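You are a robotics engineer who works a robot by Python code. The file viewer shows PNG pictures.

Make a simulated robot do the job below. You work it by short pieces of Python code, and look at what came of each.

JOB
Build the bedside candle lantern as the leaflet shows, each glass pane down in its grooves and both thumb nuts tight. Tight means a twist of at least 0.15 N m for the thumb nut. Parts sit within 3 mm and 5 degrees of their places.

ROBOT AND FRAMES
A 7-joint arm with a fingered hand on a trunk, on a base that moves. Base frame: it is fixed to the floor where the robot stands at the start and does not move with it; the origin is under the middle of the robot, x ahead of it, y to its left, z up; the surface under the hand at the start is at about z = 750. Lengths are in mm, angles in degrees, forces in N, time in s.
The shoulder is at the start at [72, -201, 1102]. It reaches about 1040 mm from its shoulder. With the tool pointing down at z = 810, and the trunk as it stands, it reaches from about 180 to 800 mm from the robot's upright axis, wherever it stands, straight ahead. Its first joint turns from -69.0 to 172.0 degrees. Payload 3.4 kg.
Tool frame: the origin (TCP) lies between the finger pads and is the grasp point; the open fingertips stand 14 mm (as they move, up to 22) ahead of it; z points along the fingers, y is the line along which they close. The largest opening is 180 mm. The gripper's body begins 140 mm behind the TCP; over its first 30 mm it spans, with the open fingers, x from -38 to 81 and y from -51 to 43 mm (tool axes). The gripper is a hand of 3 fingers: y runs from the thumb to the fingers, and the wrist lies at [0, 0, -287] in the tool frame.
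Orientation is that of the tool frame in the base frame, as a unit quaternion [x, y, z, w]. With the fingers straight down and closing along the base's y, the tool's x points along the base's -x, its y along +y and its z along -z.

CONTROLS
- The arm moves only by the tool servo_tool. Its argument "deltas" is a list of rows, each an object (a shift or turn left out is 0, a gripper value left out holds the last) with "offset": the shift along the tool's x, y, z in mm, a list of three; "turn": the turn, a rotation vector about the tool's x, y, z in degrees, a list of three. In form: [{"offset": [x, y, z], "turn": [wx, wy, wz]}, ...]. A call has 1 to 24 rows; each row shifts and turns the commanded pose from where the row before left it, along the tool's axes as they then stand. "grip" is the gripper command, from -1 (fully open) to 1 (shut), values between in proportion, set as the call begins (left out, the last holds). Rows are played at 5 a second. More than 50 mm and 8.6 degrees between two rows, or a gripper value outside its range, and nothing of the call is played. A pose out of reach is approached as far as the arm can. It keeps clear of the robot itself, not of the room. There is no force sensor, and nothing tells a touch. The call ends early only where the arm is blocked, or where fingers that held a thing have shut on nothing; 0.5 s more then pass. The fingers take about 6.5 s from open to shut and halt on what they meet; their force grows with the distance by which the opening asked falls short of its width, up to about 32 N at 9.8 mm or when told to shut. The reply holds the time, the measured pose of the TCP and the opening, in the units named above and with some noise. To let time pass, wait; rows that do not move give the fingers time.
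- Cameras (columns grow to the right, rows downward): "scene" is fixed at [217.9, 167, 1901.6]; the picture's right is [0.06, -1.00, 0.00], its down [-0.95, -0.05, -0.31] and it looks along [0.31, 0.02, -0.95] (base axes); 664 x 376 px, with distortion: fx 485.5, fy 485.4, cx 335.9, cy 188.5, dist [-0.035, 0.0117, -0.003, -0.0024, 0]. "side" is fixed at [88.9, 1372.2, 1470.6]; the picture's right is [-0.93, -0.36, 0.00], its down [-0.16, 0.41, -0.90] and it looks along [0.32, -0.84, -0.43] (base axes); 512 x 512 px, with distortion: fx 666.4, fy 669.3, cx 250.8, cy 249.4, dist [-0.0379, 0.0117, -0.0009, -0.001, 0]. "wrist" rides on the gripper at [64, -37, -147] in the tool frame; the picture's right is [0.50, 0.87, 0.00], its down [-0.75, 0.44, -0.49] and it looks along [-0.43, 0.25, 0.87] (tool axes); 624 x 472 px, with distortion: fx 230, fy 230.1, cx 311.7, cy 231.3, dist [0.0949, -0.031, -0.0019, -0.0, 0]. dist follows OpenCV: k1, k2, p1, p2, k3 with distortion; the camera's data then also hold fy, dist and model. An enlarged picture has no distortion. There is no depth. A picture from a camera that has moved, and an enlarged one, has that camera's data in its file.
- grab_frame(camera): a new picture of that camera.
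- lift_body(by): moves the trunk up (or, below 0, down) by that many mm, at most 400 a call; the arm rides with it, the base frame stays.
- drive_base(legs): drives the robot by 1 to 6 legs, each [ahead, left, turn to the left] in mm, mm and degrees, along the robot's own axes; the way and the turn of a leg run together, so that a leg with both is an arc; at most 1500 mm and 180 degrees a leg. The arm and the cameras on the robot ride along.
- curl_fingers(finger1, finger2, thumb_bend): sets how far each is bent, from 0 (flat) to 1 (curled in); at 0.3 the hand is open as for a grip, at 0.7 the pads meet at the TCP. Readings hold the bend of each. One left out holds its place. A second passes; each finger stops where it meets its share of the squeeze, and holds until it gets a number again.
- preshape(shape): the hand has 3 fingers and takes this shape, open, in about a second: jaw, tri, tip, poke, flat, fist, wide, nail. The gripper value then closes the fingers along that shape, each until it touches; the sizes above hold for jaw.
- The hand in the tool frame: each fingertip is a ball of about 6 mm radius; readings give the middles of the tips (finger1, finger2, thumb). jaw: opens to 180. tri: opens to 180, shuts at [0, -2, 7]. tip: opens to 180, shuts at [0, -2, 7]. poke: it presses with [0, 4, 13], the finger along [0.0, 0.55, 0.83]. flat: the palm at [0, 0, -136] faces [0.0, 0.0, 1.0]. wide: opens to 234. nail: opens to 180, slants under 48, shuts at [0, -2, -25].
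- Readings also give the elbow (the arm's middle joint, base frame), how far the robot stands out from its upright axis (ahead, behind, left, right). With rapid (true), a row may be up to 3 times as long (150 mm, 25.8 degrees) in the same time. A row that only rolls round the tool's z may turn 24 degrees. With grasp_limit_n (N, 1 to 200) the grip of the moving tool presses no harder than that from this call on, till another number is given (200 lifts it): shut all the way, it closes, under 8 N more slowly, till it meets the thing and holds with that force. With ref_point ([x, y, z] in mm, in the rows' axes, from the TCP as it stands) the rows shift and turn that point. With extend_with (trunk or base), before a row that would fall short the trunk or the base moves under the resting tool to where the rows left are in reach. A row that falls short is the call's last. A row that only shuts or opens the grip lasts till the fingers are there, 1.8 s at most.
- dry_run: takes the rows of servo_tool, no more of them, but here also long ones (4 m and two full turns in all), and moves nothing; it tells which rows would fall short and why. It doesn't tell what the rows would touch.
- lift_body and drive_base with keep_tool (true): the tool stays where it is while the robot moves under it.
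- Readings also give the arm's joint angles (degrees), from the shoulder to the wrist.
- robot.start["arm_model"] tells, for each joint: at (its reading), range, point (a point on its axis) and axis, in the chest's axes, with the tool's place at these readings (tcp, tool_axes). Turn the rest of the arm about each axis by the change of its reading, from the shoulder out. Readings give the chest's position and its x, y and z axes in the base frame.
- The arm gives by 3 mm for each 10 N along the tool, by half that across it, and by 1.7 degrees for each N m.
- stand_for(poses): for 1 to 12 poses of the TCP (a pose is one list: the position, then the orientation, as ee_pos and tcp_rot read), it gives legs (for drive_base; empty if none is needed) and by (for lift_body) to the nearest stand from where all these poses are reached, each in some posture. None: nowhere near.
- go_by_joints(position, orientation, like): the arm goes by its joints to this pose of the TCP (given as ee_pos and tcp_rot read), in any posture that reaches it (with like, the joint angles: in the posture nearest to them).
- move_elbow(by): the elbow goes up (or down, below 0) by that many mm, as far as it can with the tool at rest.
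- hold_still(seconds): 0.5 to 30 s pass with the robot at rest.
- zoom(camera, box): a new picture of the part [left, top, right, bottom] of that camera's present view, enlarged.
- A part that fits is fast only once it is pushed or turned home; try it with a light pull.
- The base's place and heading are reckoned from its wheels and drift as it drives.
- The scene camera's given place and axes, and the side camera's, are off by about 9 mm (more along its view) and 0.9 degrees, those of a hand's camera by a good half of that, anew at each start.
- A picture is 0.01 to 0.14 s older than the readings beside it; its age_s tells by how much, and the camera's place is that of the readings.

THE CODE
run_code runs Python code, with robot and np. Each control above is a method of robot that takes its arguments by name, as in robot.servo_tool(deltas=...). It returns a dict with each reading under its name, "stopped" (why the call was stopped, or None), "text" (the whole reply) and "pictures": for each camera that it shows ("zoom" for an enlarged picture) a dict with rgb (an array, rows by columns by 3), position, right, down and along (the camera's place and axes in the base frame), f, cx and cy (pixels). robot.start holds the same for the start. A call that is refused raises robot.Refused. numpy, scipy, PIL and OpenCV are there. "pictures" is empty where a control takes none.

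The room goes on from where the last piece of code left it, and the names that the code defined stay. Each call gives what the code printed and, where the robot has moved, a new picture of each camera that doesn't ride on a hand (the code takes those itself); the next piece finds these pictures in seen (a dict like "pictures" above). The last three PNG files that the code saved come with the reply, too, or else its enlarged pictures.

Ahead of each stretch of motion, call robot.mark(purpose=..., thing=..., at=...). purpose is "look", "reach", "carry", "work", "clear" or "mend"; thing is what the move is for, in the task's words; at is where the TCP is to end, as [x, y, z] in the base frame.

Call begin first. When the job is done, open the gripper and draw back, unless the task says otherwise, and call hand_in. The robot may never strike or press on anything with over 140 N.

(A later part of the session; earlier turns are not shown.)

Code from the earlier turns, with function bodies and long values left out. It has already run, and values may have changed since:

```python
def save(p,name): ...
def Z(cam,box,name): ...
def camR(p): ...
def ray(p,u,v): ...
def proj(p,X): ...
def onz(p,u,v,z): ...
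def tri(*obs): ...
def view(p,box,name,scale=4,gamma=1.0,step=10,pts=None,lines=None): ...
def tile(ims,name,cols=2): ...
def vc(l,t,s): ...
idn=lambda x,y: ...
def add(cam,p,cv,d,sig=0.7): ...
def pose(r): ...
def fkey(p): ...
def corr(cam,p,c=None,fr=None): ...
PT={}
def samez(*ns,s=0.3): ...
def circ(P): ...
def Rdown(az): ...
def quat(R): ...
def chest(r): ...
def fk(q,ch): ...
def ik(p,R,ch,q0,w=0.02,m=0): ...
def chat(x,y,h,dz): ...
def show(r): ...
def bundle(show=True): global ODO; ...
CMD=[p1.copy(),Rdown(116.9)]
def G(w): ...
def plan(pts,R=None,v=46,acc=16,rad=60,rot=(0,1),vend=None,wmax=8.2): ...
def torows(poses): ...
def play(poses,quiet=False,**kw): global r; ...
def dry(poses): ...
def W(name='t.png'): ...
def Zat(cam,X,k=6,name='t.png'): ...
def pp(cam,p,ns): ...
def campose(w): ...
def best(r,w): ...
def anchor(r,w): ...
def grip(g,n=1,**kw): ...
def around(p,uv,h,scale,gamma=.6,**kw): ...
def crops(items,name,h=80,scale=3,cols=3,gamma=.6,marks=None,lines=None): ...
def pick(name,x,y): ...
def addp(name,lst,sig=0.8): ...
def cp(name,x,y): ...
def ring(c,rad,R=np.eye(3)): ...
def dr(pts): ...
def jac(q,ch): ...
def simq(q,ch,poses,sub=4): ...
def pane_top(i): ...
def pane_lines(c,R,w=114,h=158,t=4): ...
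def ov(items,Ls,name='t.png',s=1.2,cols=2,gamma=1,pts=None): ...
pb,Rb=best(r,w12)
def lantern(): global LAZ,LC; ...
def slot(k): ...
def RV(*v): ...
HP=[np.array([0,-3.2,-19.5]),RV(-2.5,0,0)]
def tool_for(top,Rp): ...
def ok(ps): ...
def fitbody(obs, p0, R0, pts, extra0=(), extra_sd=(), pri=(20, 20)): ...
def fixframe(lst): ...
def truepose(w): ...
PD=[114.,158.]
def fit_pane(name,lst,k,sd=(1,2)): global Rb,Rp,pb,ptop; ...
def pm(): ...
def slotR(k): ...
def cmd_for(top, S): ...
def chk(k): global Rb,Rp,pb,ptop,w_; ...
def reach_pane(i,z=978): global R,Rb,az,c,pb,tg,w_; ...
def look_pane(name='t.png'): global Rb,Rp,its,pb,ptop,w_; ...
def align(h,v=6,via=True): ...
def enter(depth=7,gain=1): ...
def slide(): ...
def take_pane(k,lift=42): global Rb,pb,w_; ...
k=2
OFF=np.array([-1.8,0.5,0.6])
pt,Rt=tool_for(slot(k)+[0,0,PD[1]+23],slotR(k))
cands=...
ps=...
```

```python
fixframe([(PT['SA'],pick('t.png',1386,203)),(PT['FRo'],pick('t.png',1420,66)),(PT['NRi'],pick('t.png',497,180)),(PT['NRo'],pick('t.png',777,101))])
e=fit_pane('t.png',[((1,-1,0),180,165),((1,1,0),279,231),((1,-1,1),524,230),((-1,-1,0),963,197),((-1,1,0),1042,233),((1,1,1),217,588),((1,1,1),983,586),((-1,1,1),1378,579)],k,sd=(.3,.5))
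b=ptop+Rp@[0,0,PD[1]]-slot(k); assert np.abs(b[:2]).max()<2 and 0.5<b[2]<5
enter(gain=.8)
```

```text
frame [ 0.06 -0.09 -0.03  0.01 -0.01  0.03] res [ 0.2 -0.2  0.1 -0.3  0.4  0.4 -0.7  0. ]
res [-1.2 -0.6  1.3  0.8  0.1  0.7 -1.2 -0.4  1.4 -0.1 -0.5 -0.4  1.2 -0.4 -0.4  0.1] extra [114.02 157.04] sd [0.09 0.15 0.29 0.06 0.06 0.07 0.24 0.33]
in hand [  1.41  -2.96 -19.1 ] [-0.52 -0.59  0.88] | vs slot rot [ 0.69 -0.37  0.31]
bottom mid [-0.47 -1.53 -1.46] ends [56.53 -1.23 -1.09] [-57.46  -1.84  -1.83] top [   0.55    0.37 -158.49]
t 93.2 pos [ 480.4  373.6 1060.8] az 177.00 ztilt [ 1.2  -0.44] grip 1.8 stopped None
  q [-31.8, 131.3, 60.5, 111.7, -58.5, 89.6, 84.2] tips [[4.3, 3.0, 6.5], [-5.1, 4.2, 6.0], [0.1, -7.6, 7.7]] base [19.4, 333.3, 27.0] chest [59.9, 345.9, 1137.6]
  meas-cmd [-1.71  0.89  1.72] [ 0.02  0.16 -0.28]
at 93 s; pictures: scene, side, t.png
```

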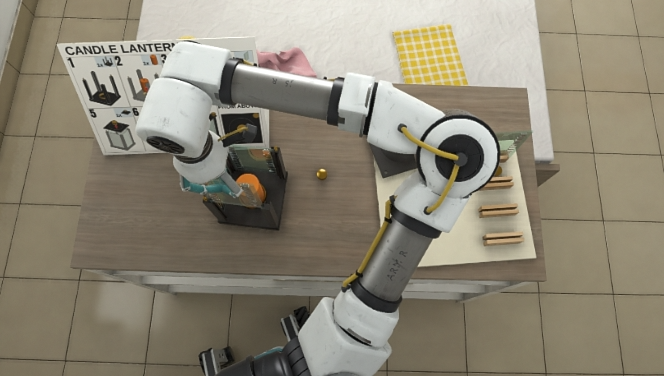

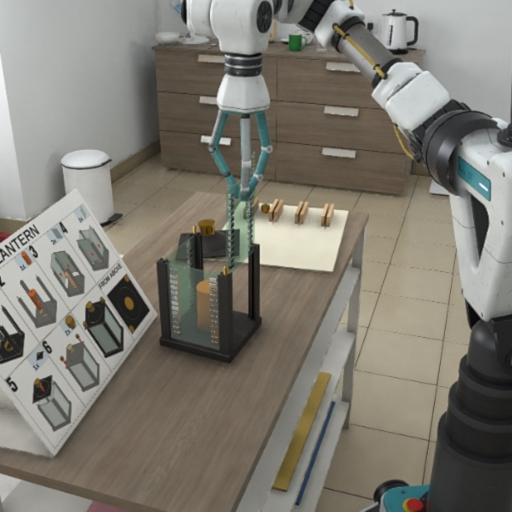

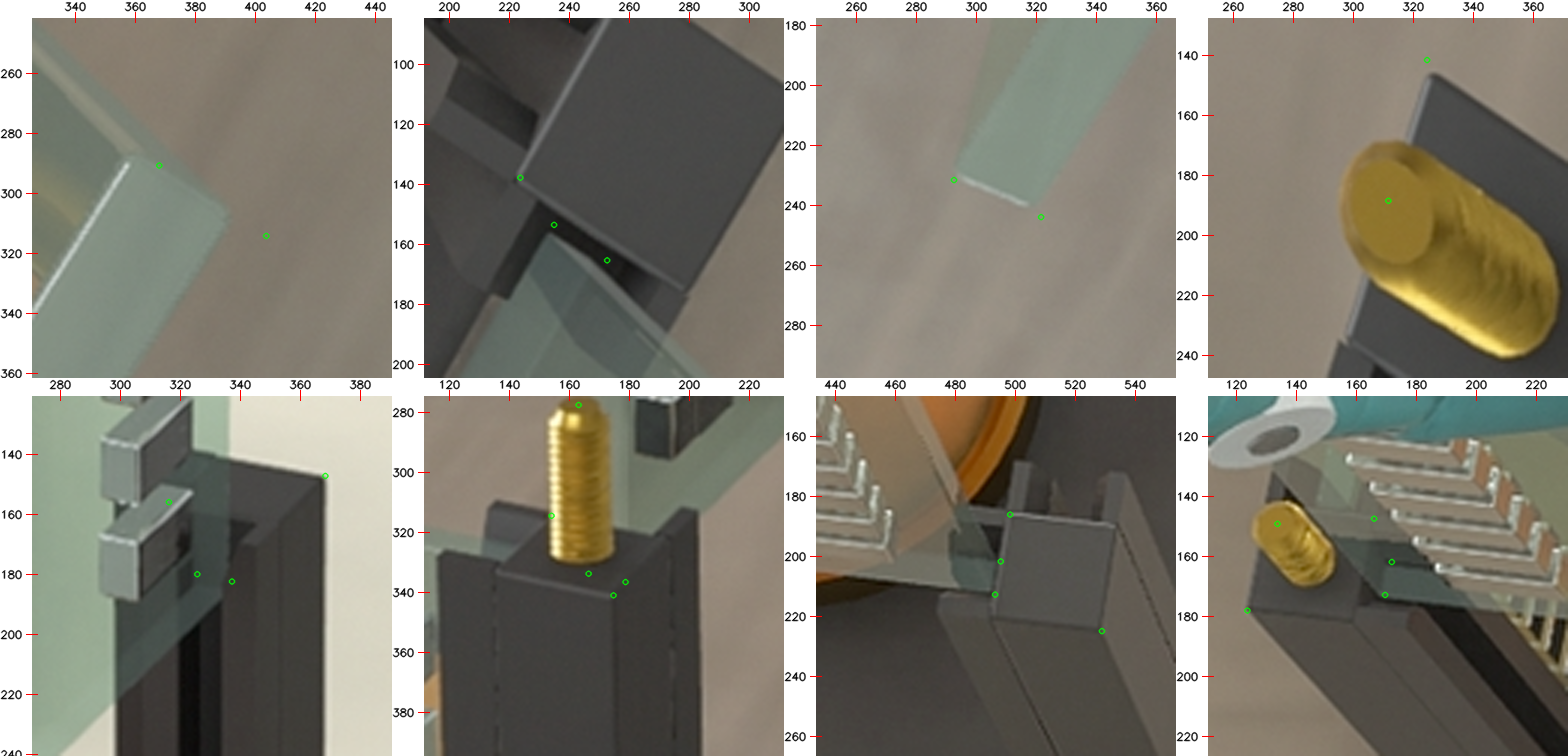

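```python
slide()
```

```text
[ 1.43  0.75 -0.  ] -155.40571464588038
t 97.3 pos [481.7 375.8 908.6] az 177.00 ztilt [ 1.2  -0.44] grip 2.0 stopped None
  q [-44.7, 130.5, 54.1, 119.8, -73.2, 74.5, 90.5] tips [[4.3, 3.0, 6.5], [-4.3, 2.9, 6.4], [0.1, -8.1, 7.3]] base [19.5, 333.3, 27.0] chest [60.1, 344.1, 1137.6]
  meas-cmd [-1.56  2.49  4.92] [ 0.02  0.16 -0.28]
[481.21 375.63 908.27] top vs slot [-1.23  0.55  2.59]
at 97 s; pictures: scene, side, t.png
```

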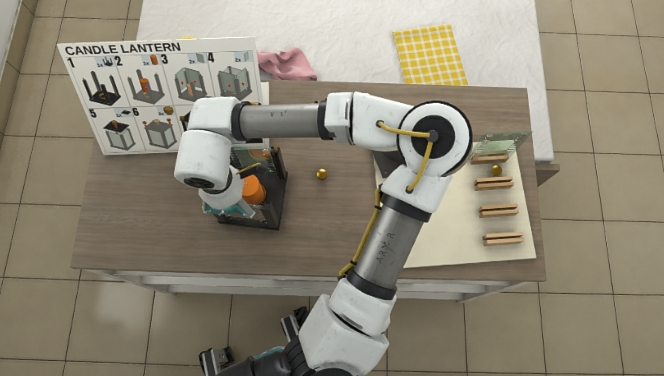

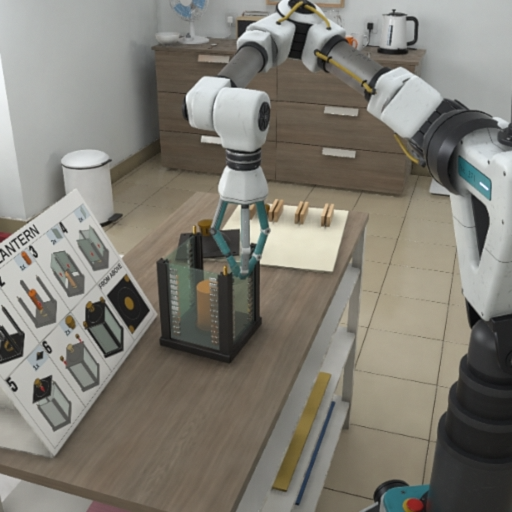

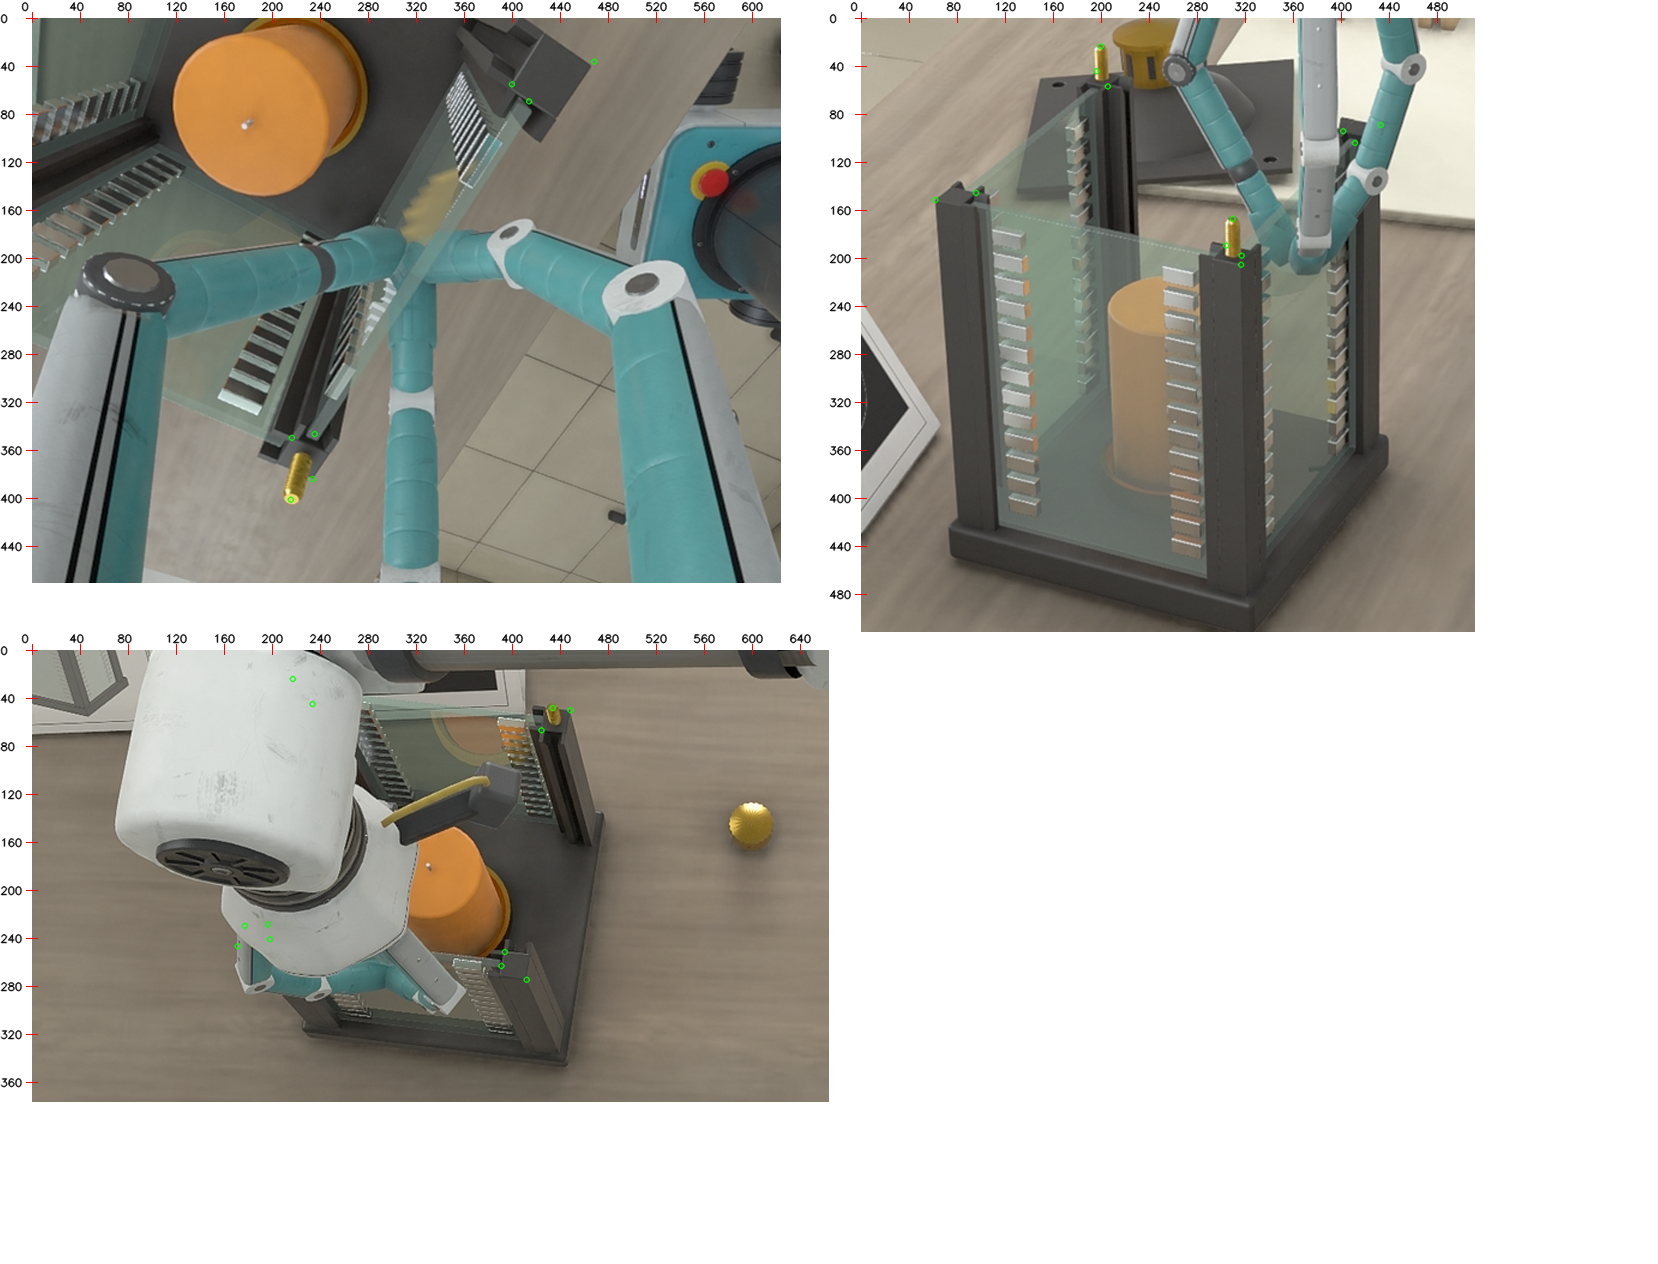

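```python
robot.mark(purpose='clear',thing='glass pane',at=(pb+[0,0,70]).tolist())
r=grip(G(24))
c,az=pane_top(1); R=Rdown(az); tg=c+3.2*R[:,1]
h=[(CMD[0]+[0,0,80],177),([tg[0],tg[1],975],az),(tg+[0,0,-16],az),(tg+[0,0,30],az)]
x=dr(h+[([630,-100,952],az),([585,100,958],220),([555,210,1112],255),([544,302,1105],266),([544,302,907],266)])
assert x['text'].startswith('every')
reach_pane(1)
```

```text
t 98.6 pos [481.4 376.  906.3] az 177.00 ztilt [ 1.2  -0.44] grip 23.8 stopped None
  q [-44.9, 130.5, 53.9, 119.9, -73.5, 74.3, 90.6] tips [[17.1, 10.6, 6.8], [-16.3, 9.1, 8.1], [-0.1, -18.1, 6.5]] base [19.4, 333.3, 27.0] chest [60.4, 344.2, 1137.6]
  meas-cmd [-1.86  2.69  2.62] [ 0.02  0.16 -0.28]
every row is in reach
22
t 103.7 pos [ 684.5 -214.6  900. ] az 187.38 ztilt [-0.17  0.15] grip 32.8 stopped None
  q [-52.4, 83.2, 79.2, 58.7, -102.9, 103.7, -19.8] tips [[20.6, 11.8, 6.7], [-19.3, 10.2, 8.5], [-0.2, -23.8, 7.4]] base [19.4, 333.3, 26.9] chest [64.3, 343.2, 1129.1]
  meas-cmd [-0.59  0.52  2.57] [0.15 0.17 0.08]
err in tool [ 1.08  0.47 -1.7 ]
at 104 s; pictures: scene, side, t.png
```

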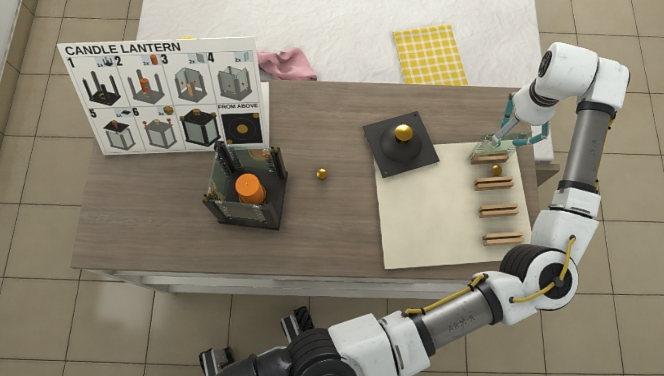

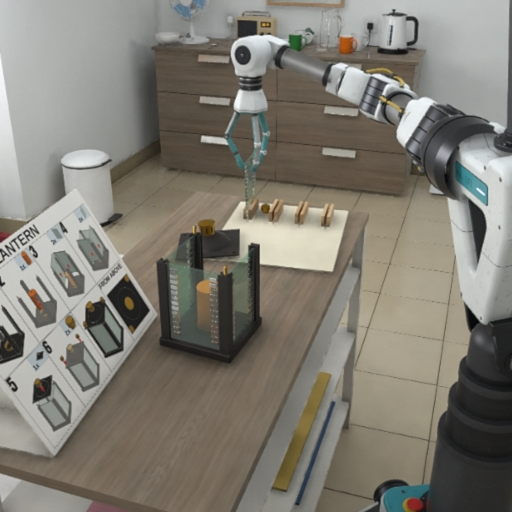

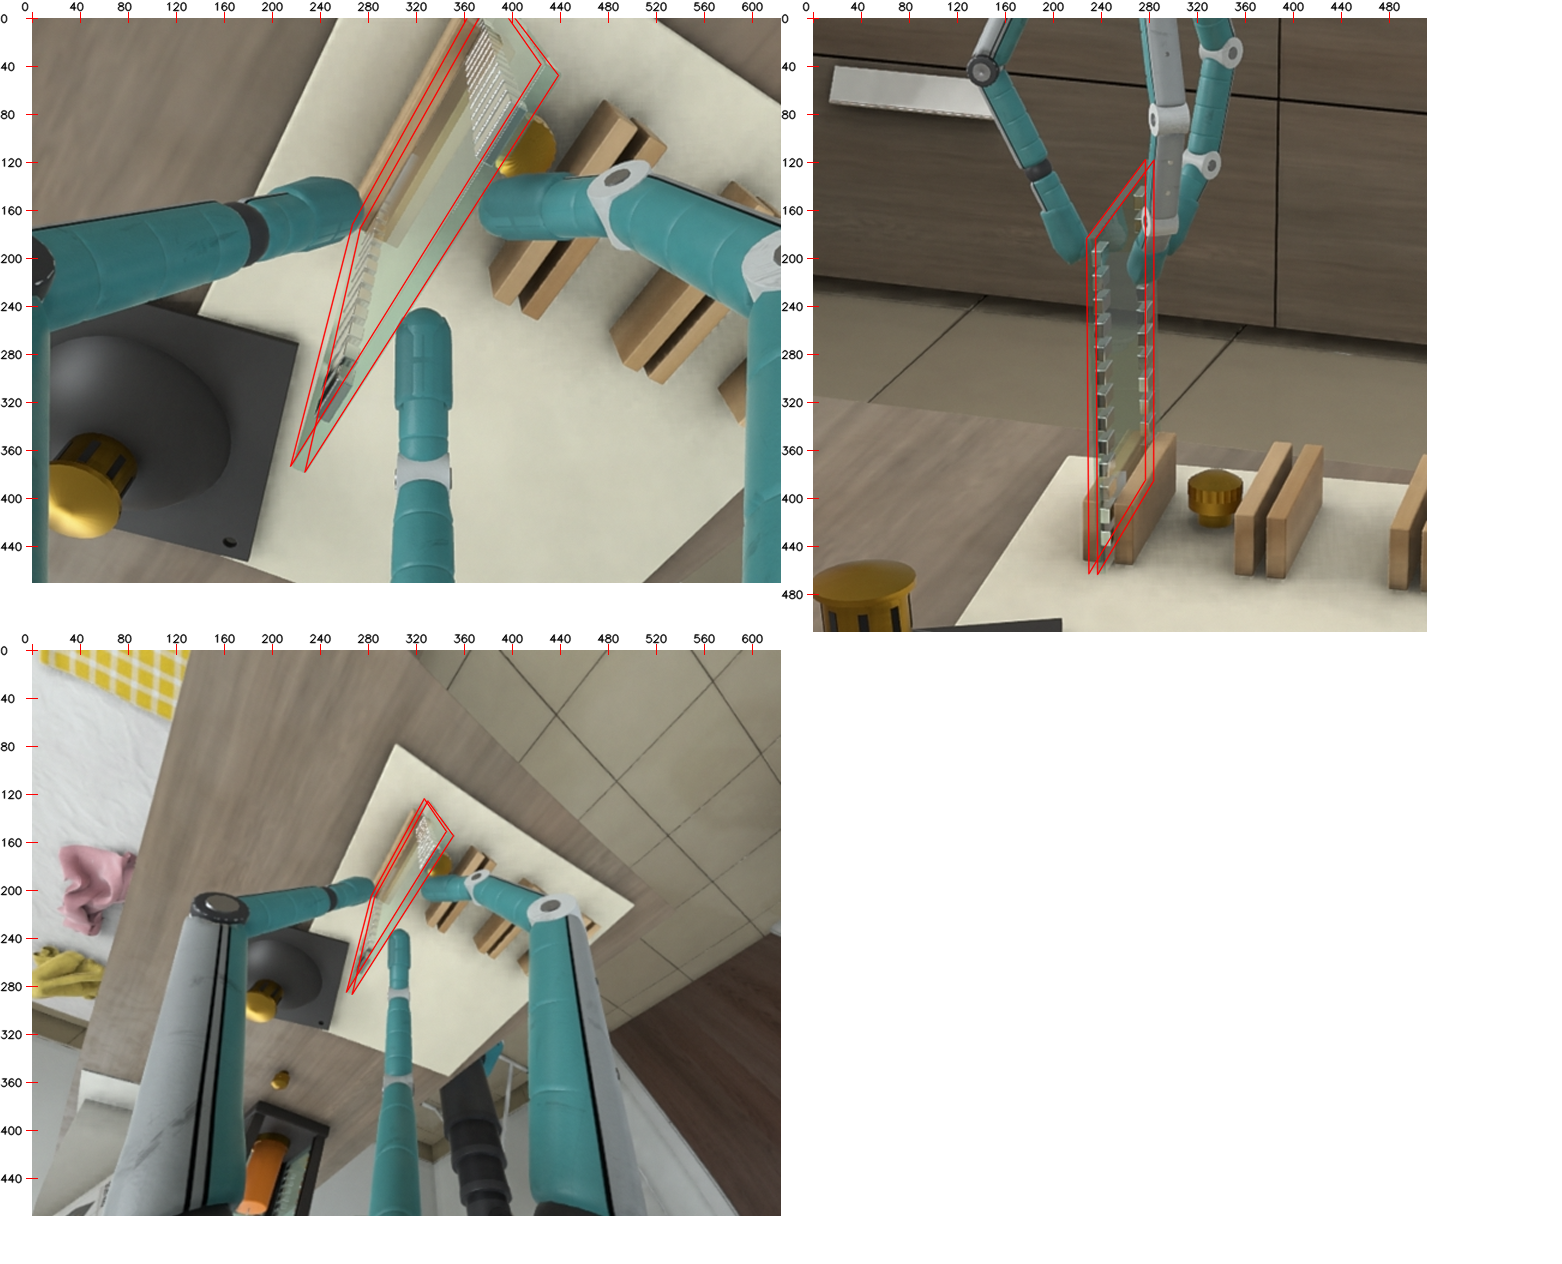

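```python
k=3; take_pane(k,46)
HP[1]=RV(-1.1,0,0.5)
pt,Rt=tool_for(slot(k)+[0,0,PD[1]+23],slotR(k)); print(pt)
cd=[[628,-100,955],[585,100,960],[556,205,1112],[pt[0]+2,pt[1]-20,1108]]
print([ok(plan([np.array(x)+[0,0,dz] for x in cd]+[pt-OFF],Rt,v=38,acc=9,rad=[40,70,45,20],rot=(.22,.92))) for dz in (0,15)])
```

```text
t 106.6 pos [ 682.2 -215.1  898.9] az 187.38 ztilt [-0.17  0.15] grip 4.1 stopped None
  q [-52.3, 83.1, 79.3, 59.1, -102.9, 103.8, -19.6] tips [[3.8, 4.3, 5.5], [-3.5, 3.6, 5.9], [-0.2, -7.5, 5.6]] base [19.4, 333.3, 27.0] chest [64.5, 342.9, 1129.0]
  meas-cmd [-2.89  0.02  1.47] [0.15 0.17 0.08]
t 108.2 pos [ 685.7 -213.5  944.9] az 187.38 ztilt [-0.17  0.15] grip 4.1 stopped None
  q [-48.6, 85.4, 83.3, 57.0, -107.4, 110.3, -21.0] tips [[3.8, 4.3, 5.5], [-3.5, 3.6, 5.9], [-0.2, -7.5, 5.6]] base [19.4, 333.3, 27.0] chest [64.7, 342.9, 1129.0]
  meas-cmd [-0.39  1.62  1.47] [0.15 0.17 0.08]
[ 544.97  301.87 1092.28]
[True, True]
at 108 s; pictures: scene, side, t.png
```

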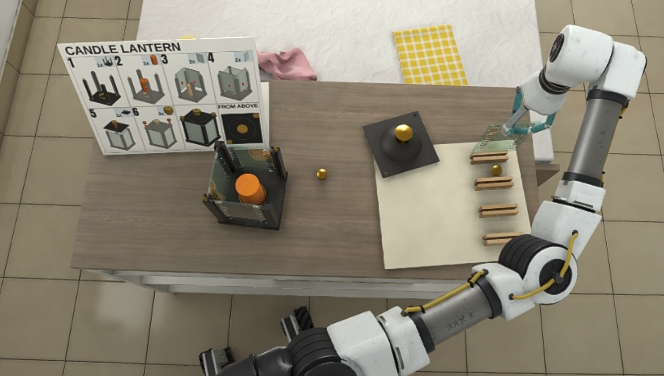

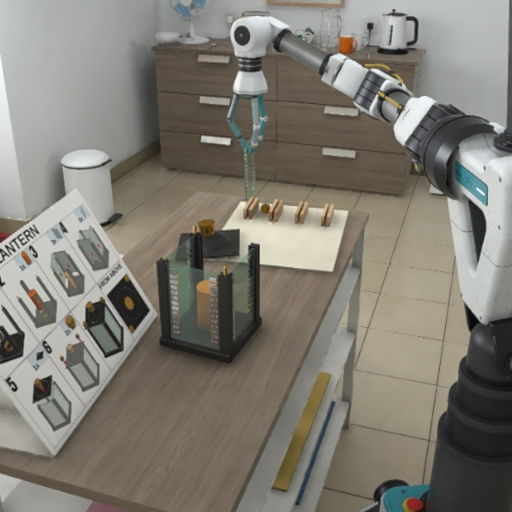

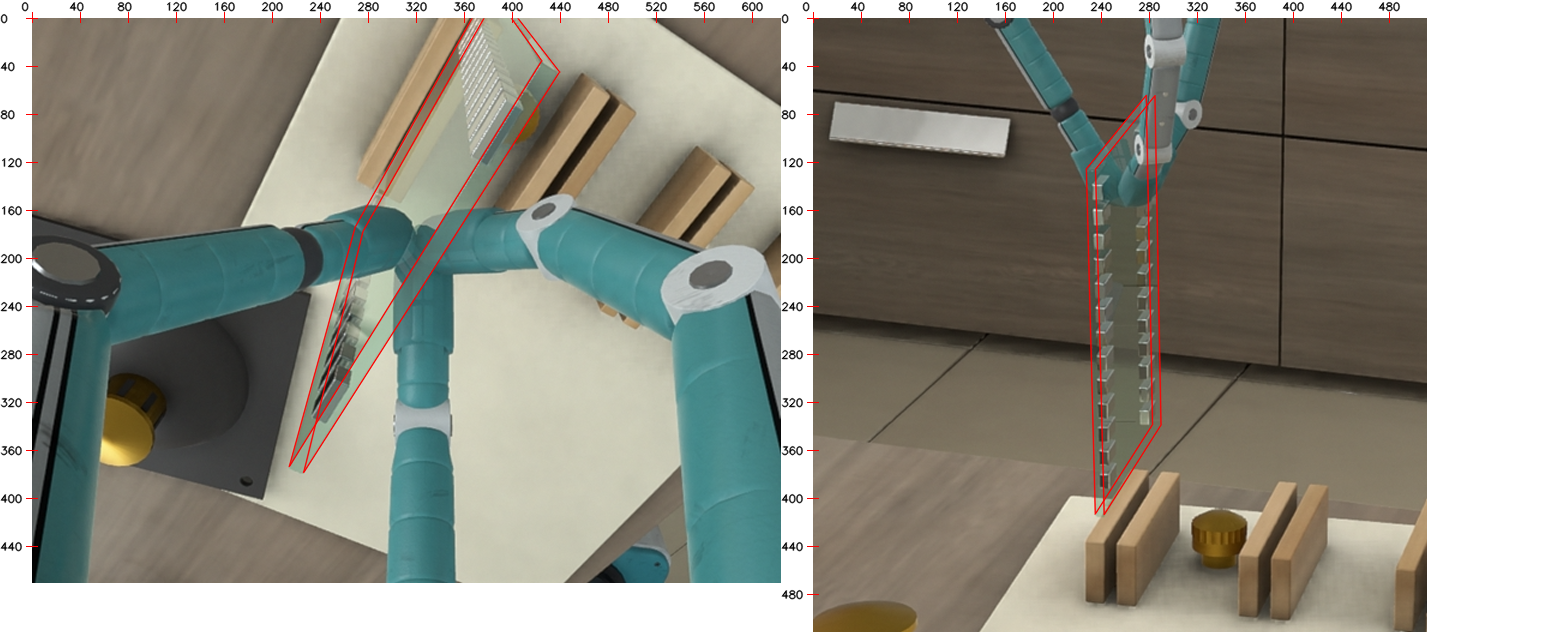

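```python
HP[1]=RV(-.8,0,0)
pt,Rt=tool_for(slot(k)+[0,0,PD[1]+23],slotR(k))
ps=plan(cd+[pt-OFF],Rt,v=38,acc=9,rad=[40,70,45,20],rot=(.22,.92)); print(len(ps))
assert len(ps)<=24 and ok(ps)
r=play(ps); look_pane(); print(pb)
```

```text
20
t 113.4 pos [ 545.   302.2 1093.1] az 266.68 ztilt [0.15 1.14] grip 4.2 stopped None
  q [-29.1, 121.4, 63.1, 102.6, -61.1, 102.1, -18.6] tips [[3.8, 4.3, 5.5], [-3.5, 3.6, 5.9], [-0.2, -7.5, 5.6]] base [19.5, 333.3, 27.0] chest [66.3, 347.8, 1121.3]
  meas-cmd [-1.74  0.92  1.4 ] [ 0.34 -0.1   0.2 ]
[ 544.34  301.6  1093.33]
at 113 s; pictures: scene, side, t.png
```

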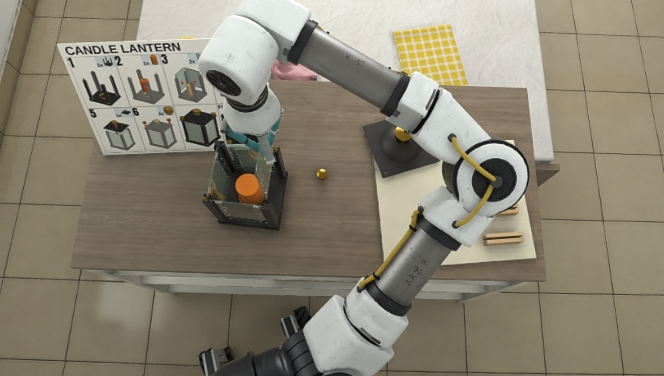

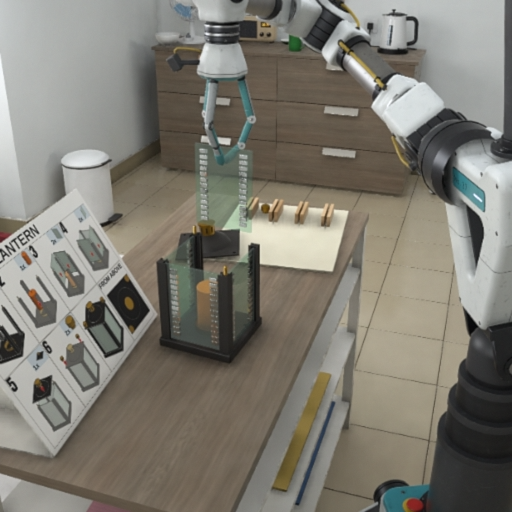

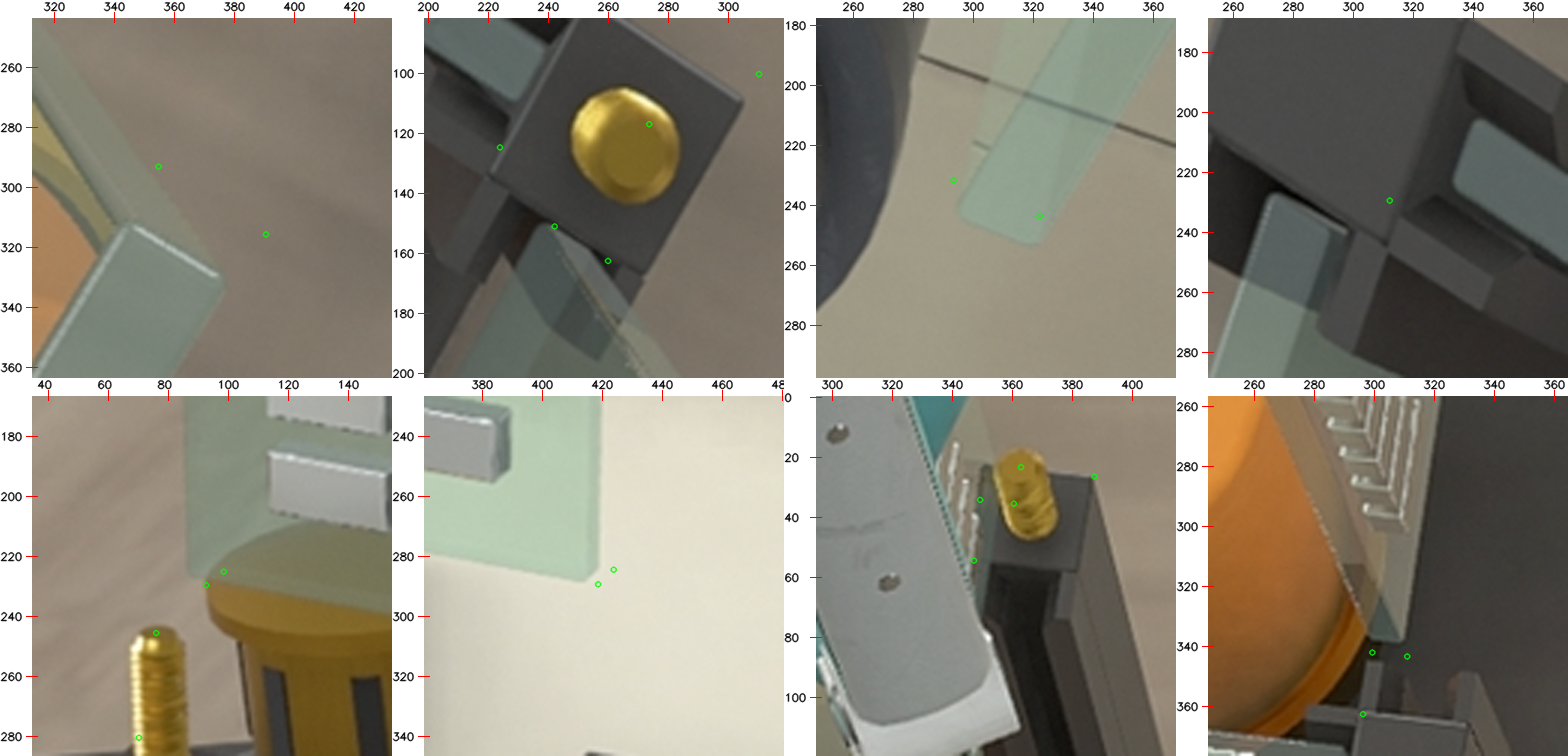

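```python
fixframe([(PT['SA'],pick('t.png',635,156)),(PT['FRo'],pick('t.png',746,100)),(PT['FRi'],pick('t.png',487,175)),(PT['FLi'],pick('t.png',1388,246))])
e=fit_pane('t.png',[((1,-1,0),130,215),((1,1,0),228,281),((1,-1,1),542,219),((-1,-1,0),952,216),((-1,1,0),1038,250),((1,-1,1),188,576),((-1,-1,1),584,584),((-1,1,1),598,571),((-1,-1,1),1369,638),((-1,1,1),1404,643)],k,sd=(.3,.5))
align(2.8)
```

```text
frame [ 0.51 -0.79 -1.25  0.1   0.    0.06] res [ 0.5 -0.6  0.   1.1  0.5  0.5 -0.6 -1.4]
res [-1.5  0.1  2.   0.2 -0.7  0.4 -0.1 -0.4 -0.1 -0.2 -1.   0.1 -0.4 -0.2  0.1 -0.7  0.4  0.4  0.4  0. ] extra [114.16 157.12] sd [0.12 0.07 0.22 0.06 0.06 0.06 0.18 0.3 ]
in hand [ -1.6   -3.18 -17.92] [-0.51  0.51 -0.53] | vs slot rot [ 0.61  0.76 -0.66]
bottom mid [  1.3   -1.43 -24.64] ends [ 58.3   -2.07 -25.4 ] [-55.69  -0.78 -23.88] top [  -0.77    0.25 -181.73]
move [  0.5    0.01 -22.28]
t 114.9 pos [ 545.1  303.8 1072.5] az 265.87 ztilt [-0.56  0.48] grip 4.2 stopped None
  q [-30.2, 121.2, 61.7, 103.9, -61.8, 100.3, -17.7] tips [[3.8, 4.3, 5.5], [-3.5, 3.6, 5.9], [-0.2, -7.5, 5.6]] base [19.4, 333.3, 27.0] chest [66.3, 347.9, 1121.3]
  meas-cmd [-2.14  2.51  3.08] [ 0.23 -0.19  0.05]
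at 115 s; pictures: scene, side, t.png
```

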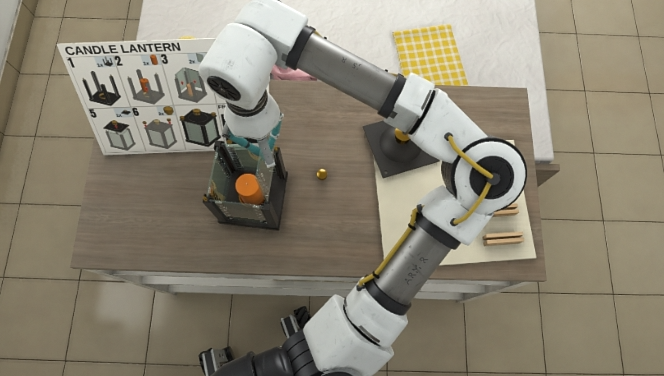

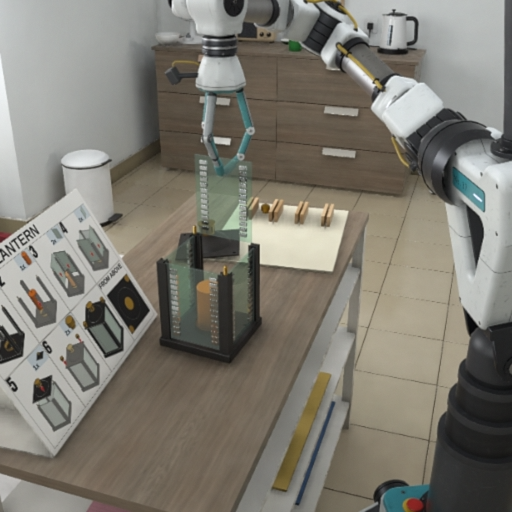

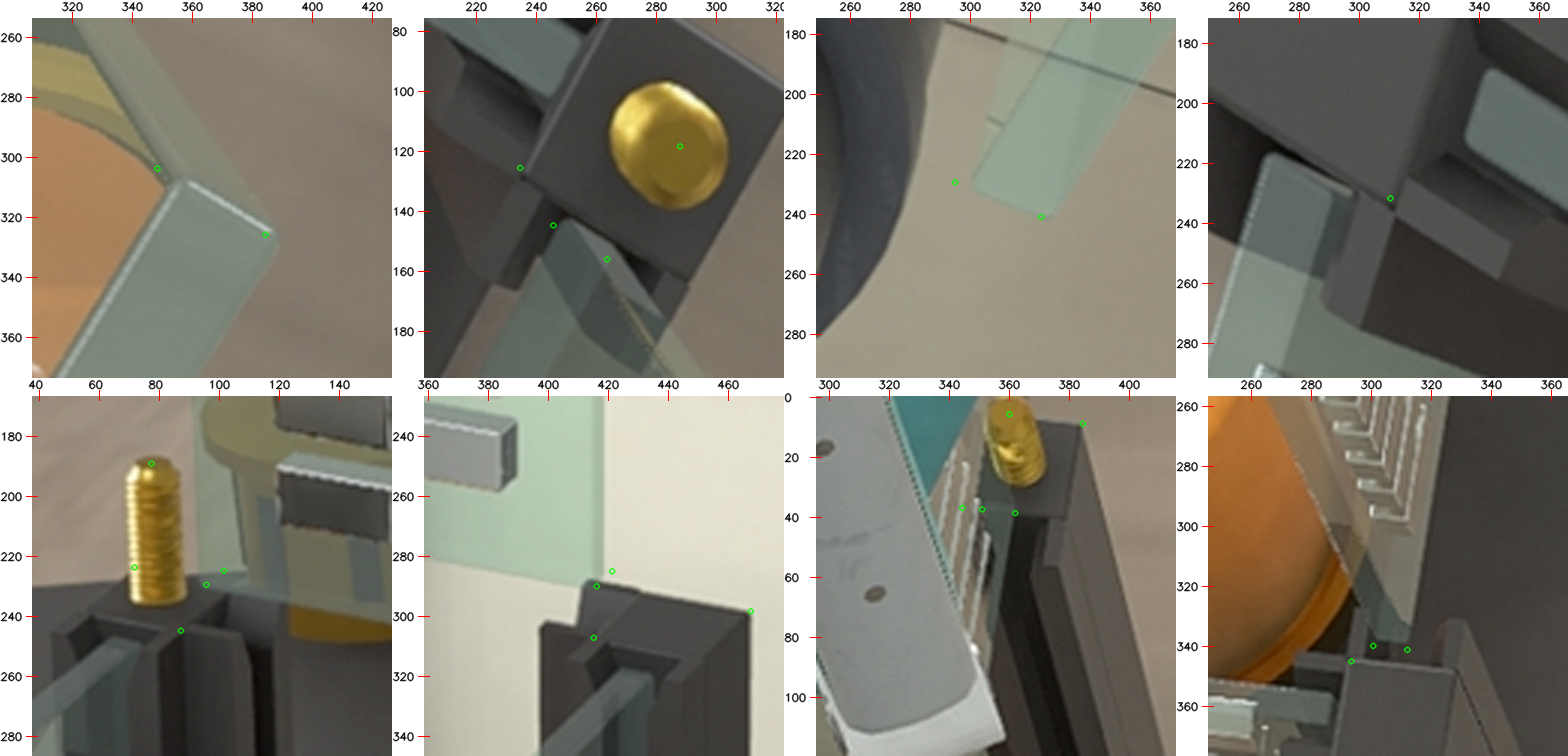

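```python
fixframe([(PT['SA'],pick('t.png',679,158)),(PT['FRi'],pick('t.png',519,176)),(PT['FLi'],pick('t.png',1396,210))])
e=fit_pane('t.png',[((1,-1,0),183,173),((1,1,0),282,238),((1,-1,1),566,216),((-1,-1,0),967,189),((-1,1,0),1053,222),((1,-1,1),199,585),((-1,1,1),603,578),((-1,-1,1),1377,638),((-1,1,1),1410,643)],k,sd=(.3,.5))
b=ptop+Rp@[0,0,PD[1]]-slot(k); assert np.abs(b[:2]).max()<2 and 0.5<b[2]<5
enter(gain=.8)
```

```text
frame [-0.02 -0.25 -0.41  0.03  0.   -0.02] res [ 0.2 -0.6  0.4  0.3 -0.5  0.2]
res [-1.5 -0.   1.6  0.3 -0.3  0.2 -0.  -0.6  0.  -0.1 -0.8 -0.1  0.2 -1.  -0.2  0.4  0.2  0. ] extra [114.12 157.59] sd [0.13 0.08 0.24 0.06 0.06 0.06 0.19 0.36]
in hand [ -1.44  -2.97 -17.98] [-0.47  0.65 -0.53] | vs slot rot [-0.01  0.2   0.04]
bottom mid [ 0.74 -1.05 -3.93] ends [57.74 -1.01 -4.13] [-56.26  -1.09  -3.73] top [   0.19   -1.08 -161.52]
t 116.6 pos [ 545.4  302.6 1059. ] az 265.87 ztilt [-0.56  0.48] grip 4.2 stopped None
  q [-30.8, 120.5, 60.9, 105.2, -62.7, 98.9, -17.5] tips [[3.8, 4.3, 5.5], [-3.5, 3.6, 5.9], [-0.2, -7.5, 5.6]] base [19.4, 333.3, 27.0] chest [66.4, 347.8, 1121.3]
  meas-cmd [-1.2   2.12  1.46] [ 0.23 -0.19  0.05]
at 117 s; pictures: scene, side, t.png
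```

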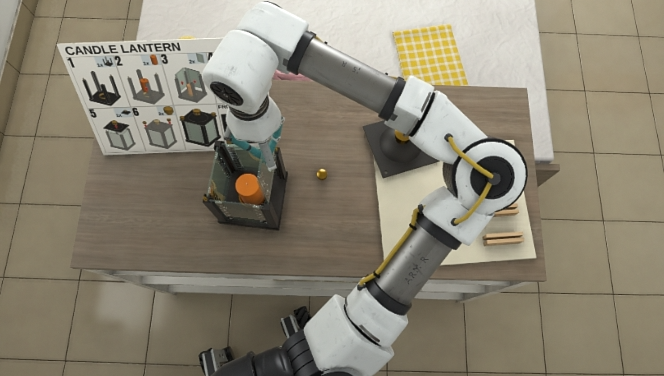

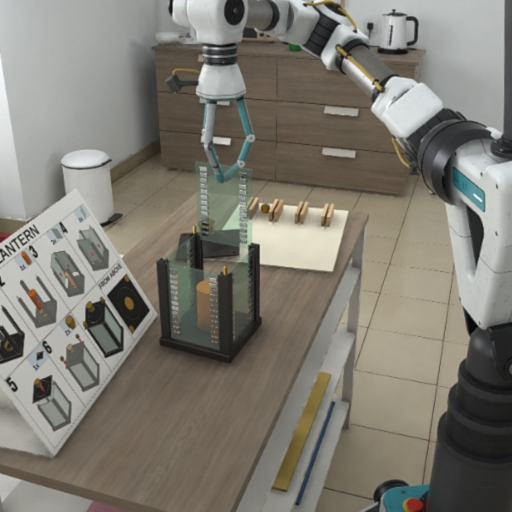

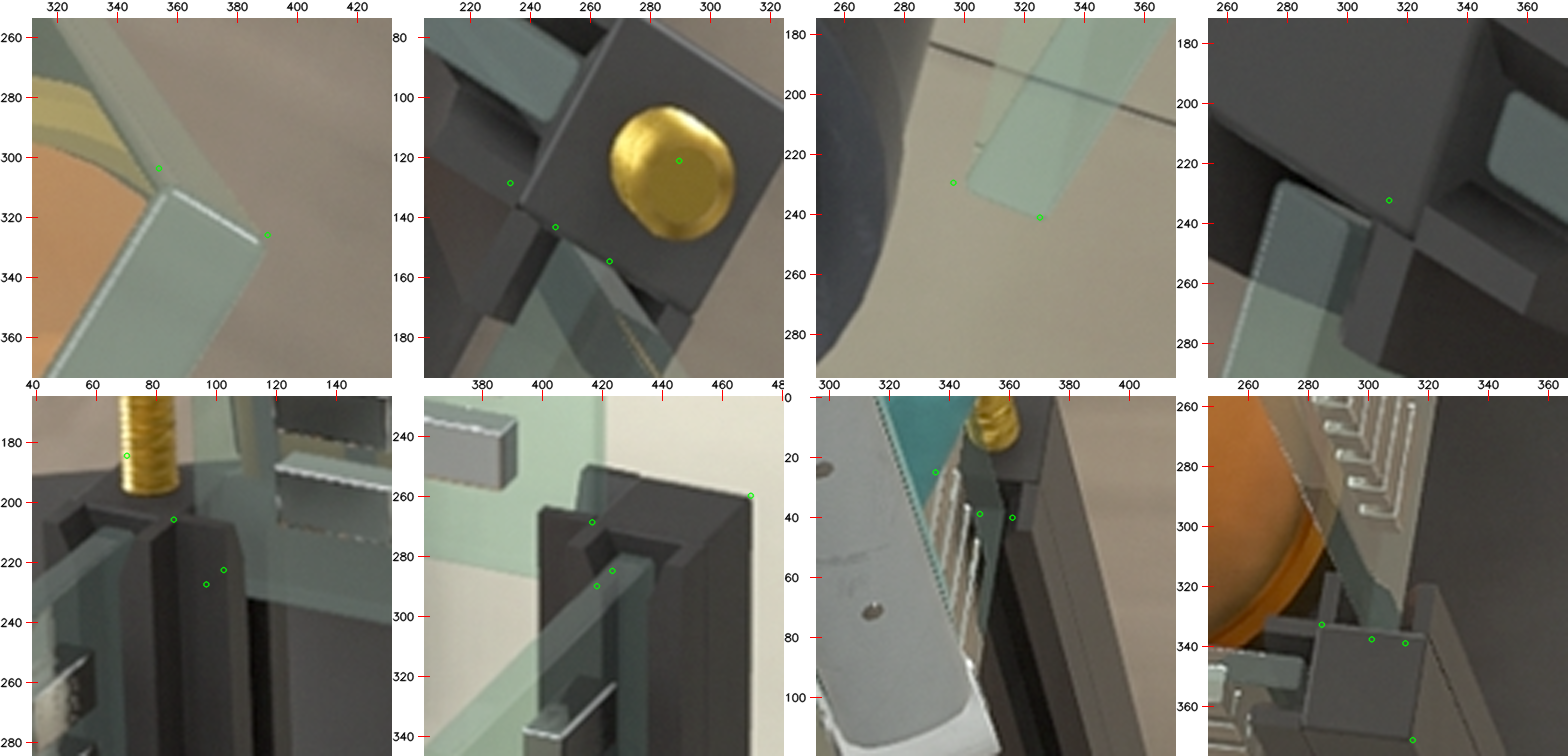

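```python
slide()
```

```text
[ 0.21  0.09 -0.  ] -152.6091466863213
t 120.3 pos [545.7 302.6 908.7] az 265.87 ztilt [-0.56  0.48] grip 4.3 stopped None
  q [-41.9, 116.3, 54.6, 114.5, -74.4, 83.9, -14.4] tips [[3.8, 4.3, 5.5], [-3.5, 3.6, 5.9], [0.0, -7.3, 5.9]] base [19.5, 333.3, 27.0] chest [66.2, 347.9, 1120.9]
  meas-cmd [-1.07  2.04  3.77] [ 0.23 -0.19  0.05]
[544.71 301.75 909.1 ] top vs slot [-0.81  0.05  2.91]
at 120 s; pictures: scene, side, t.png
```

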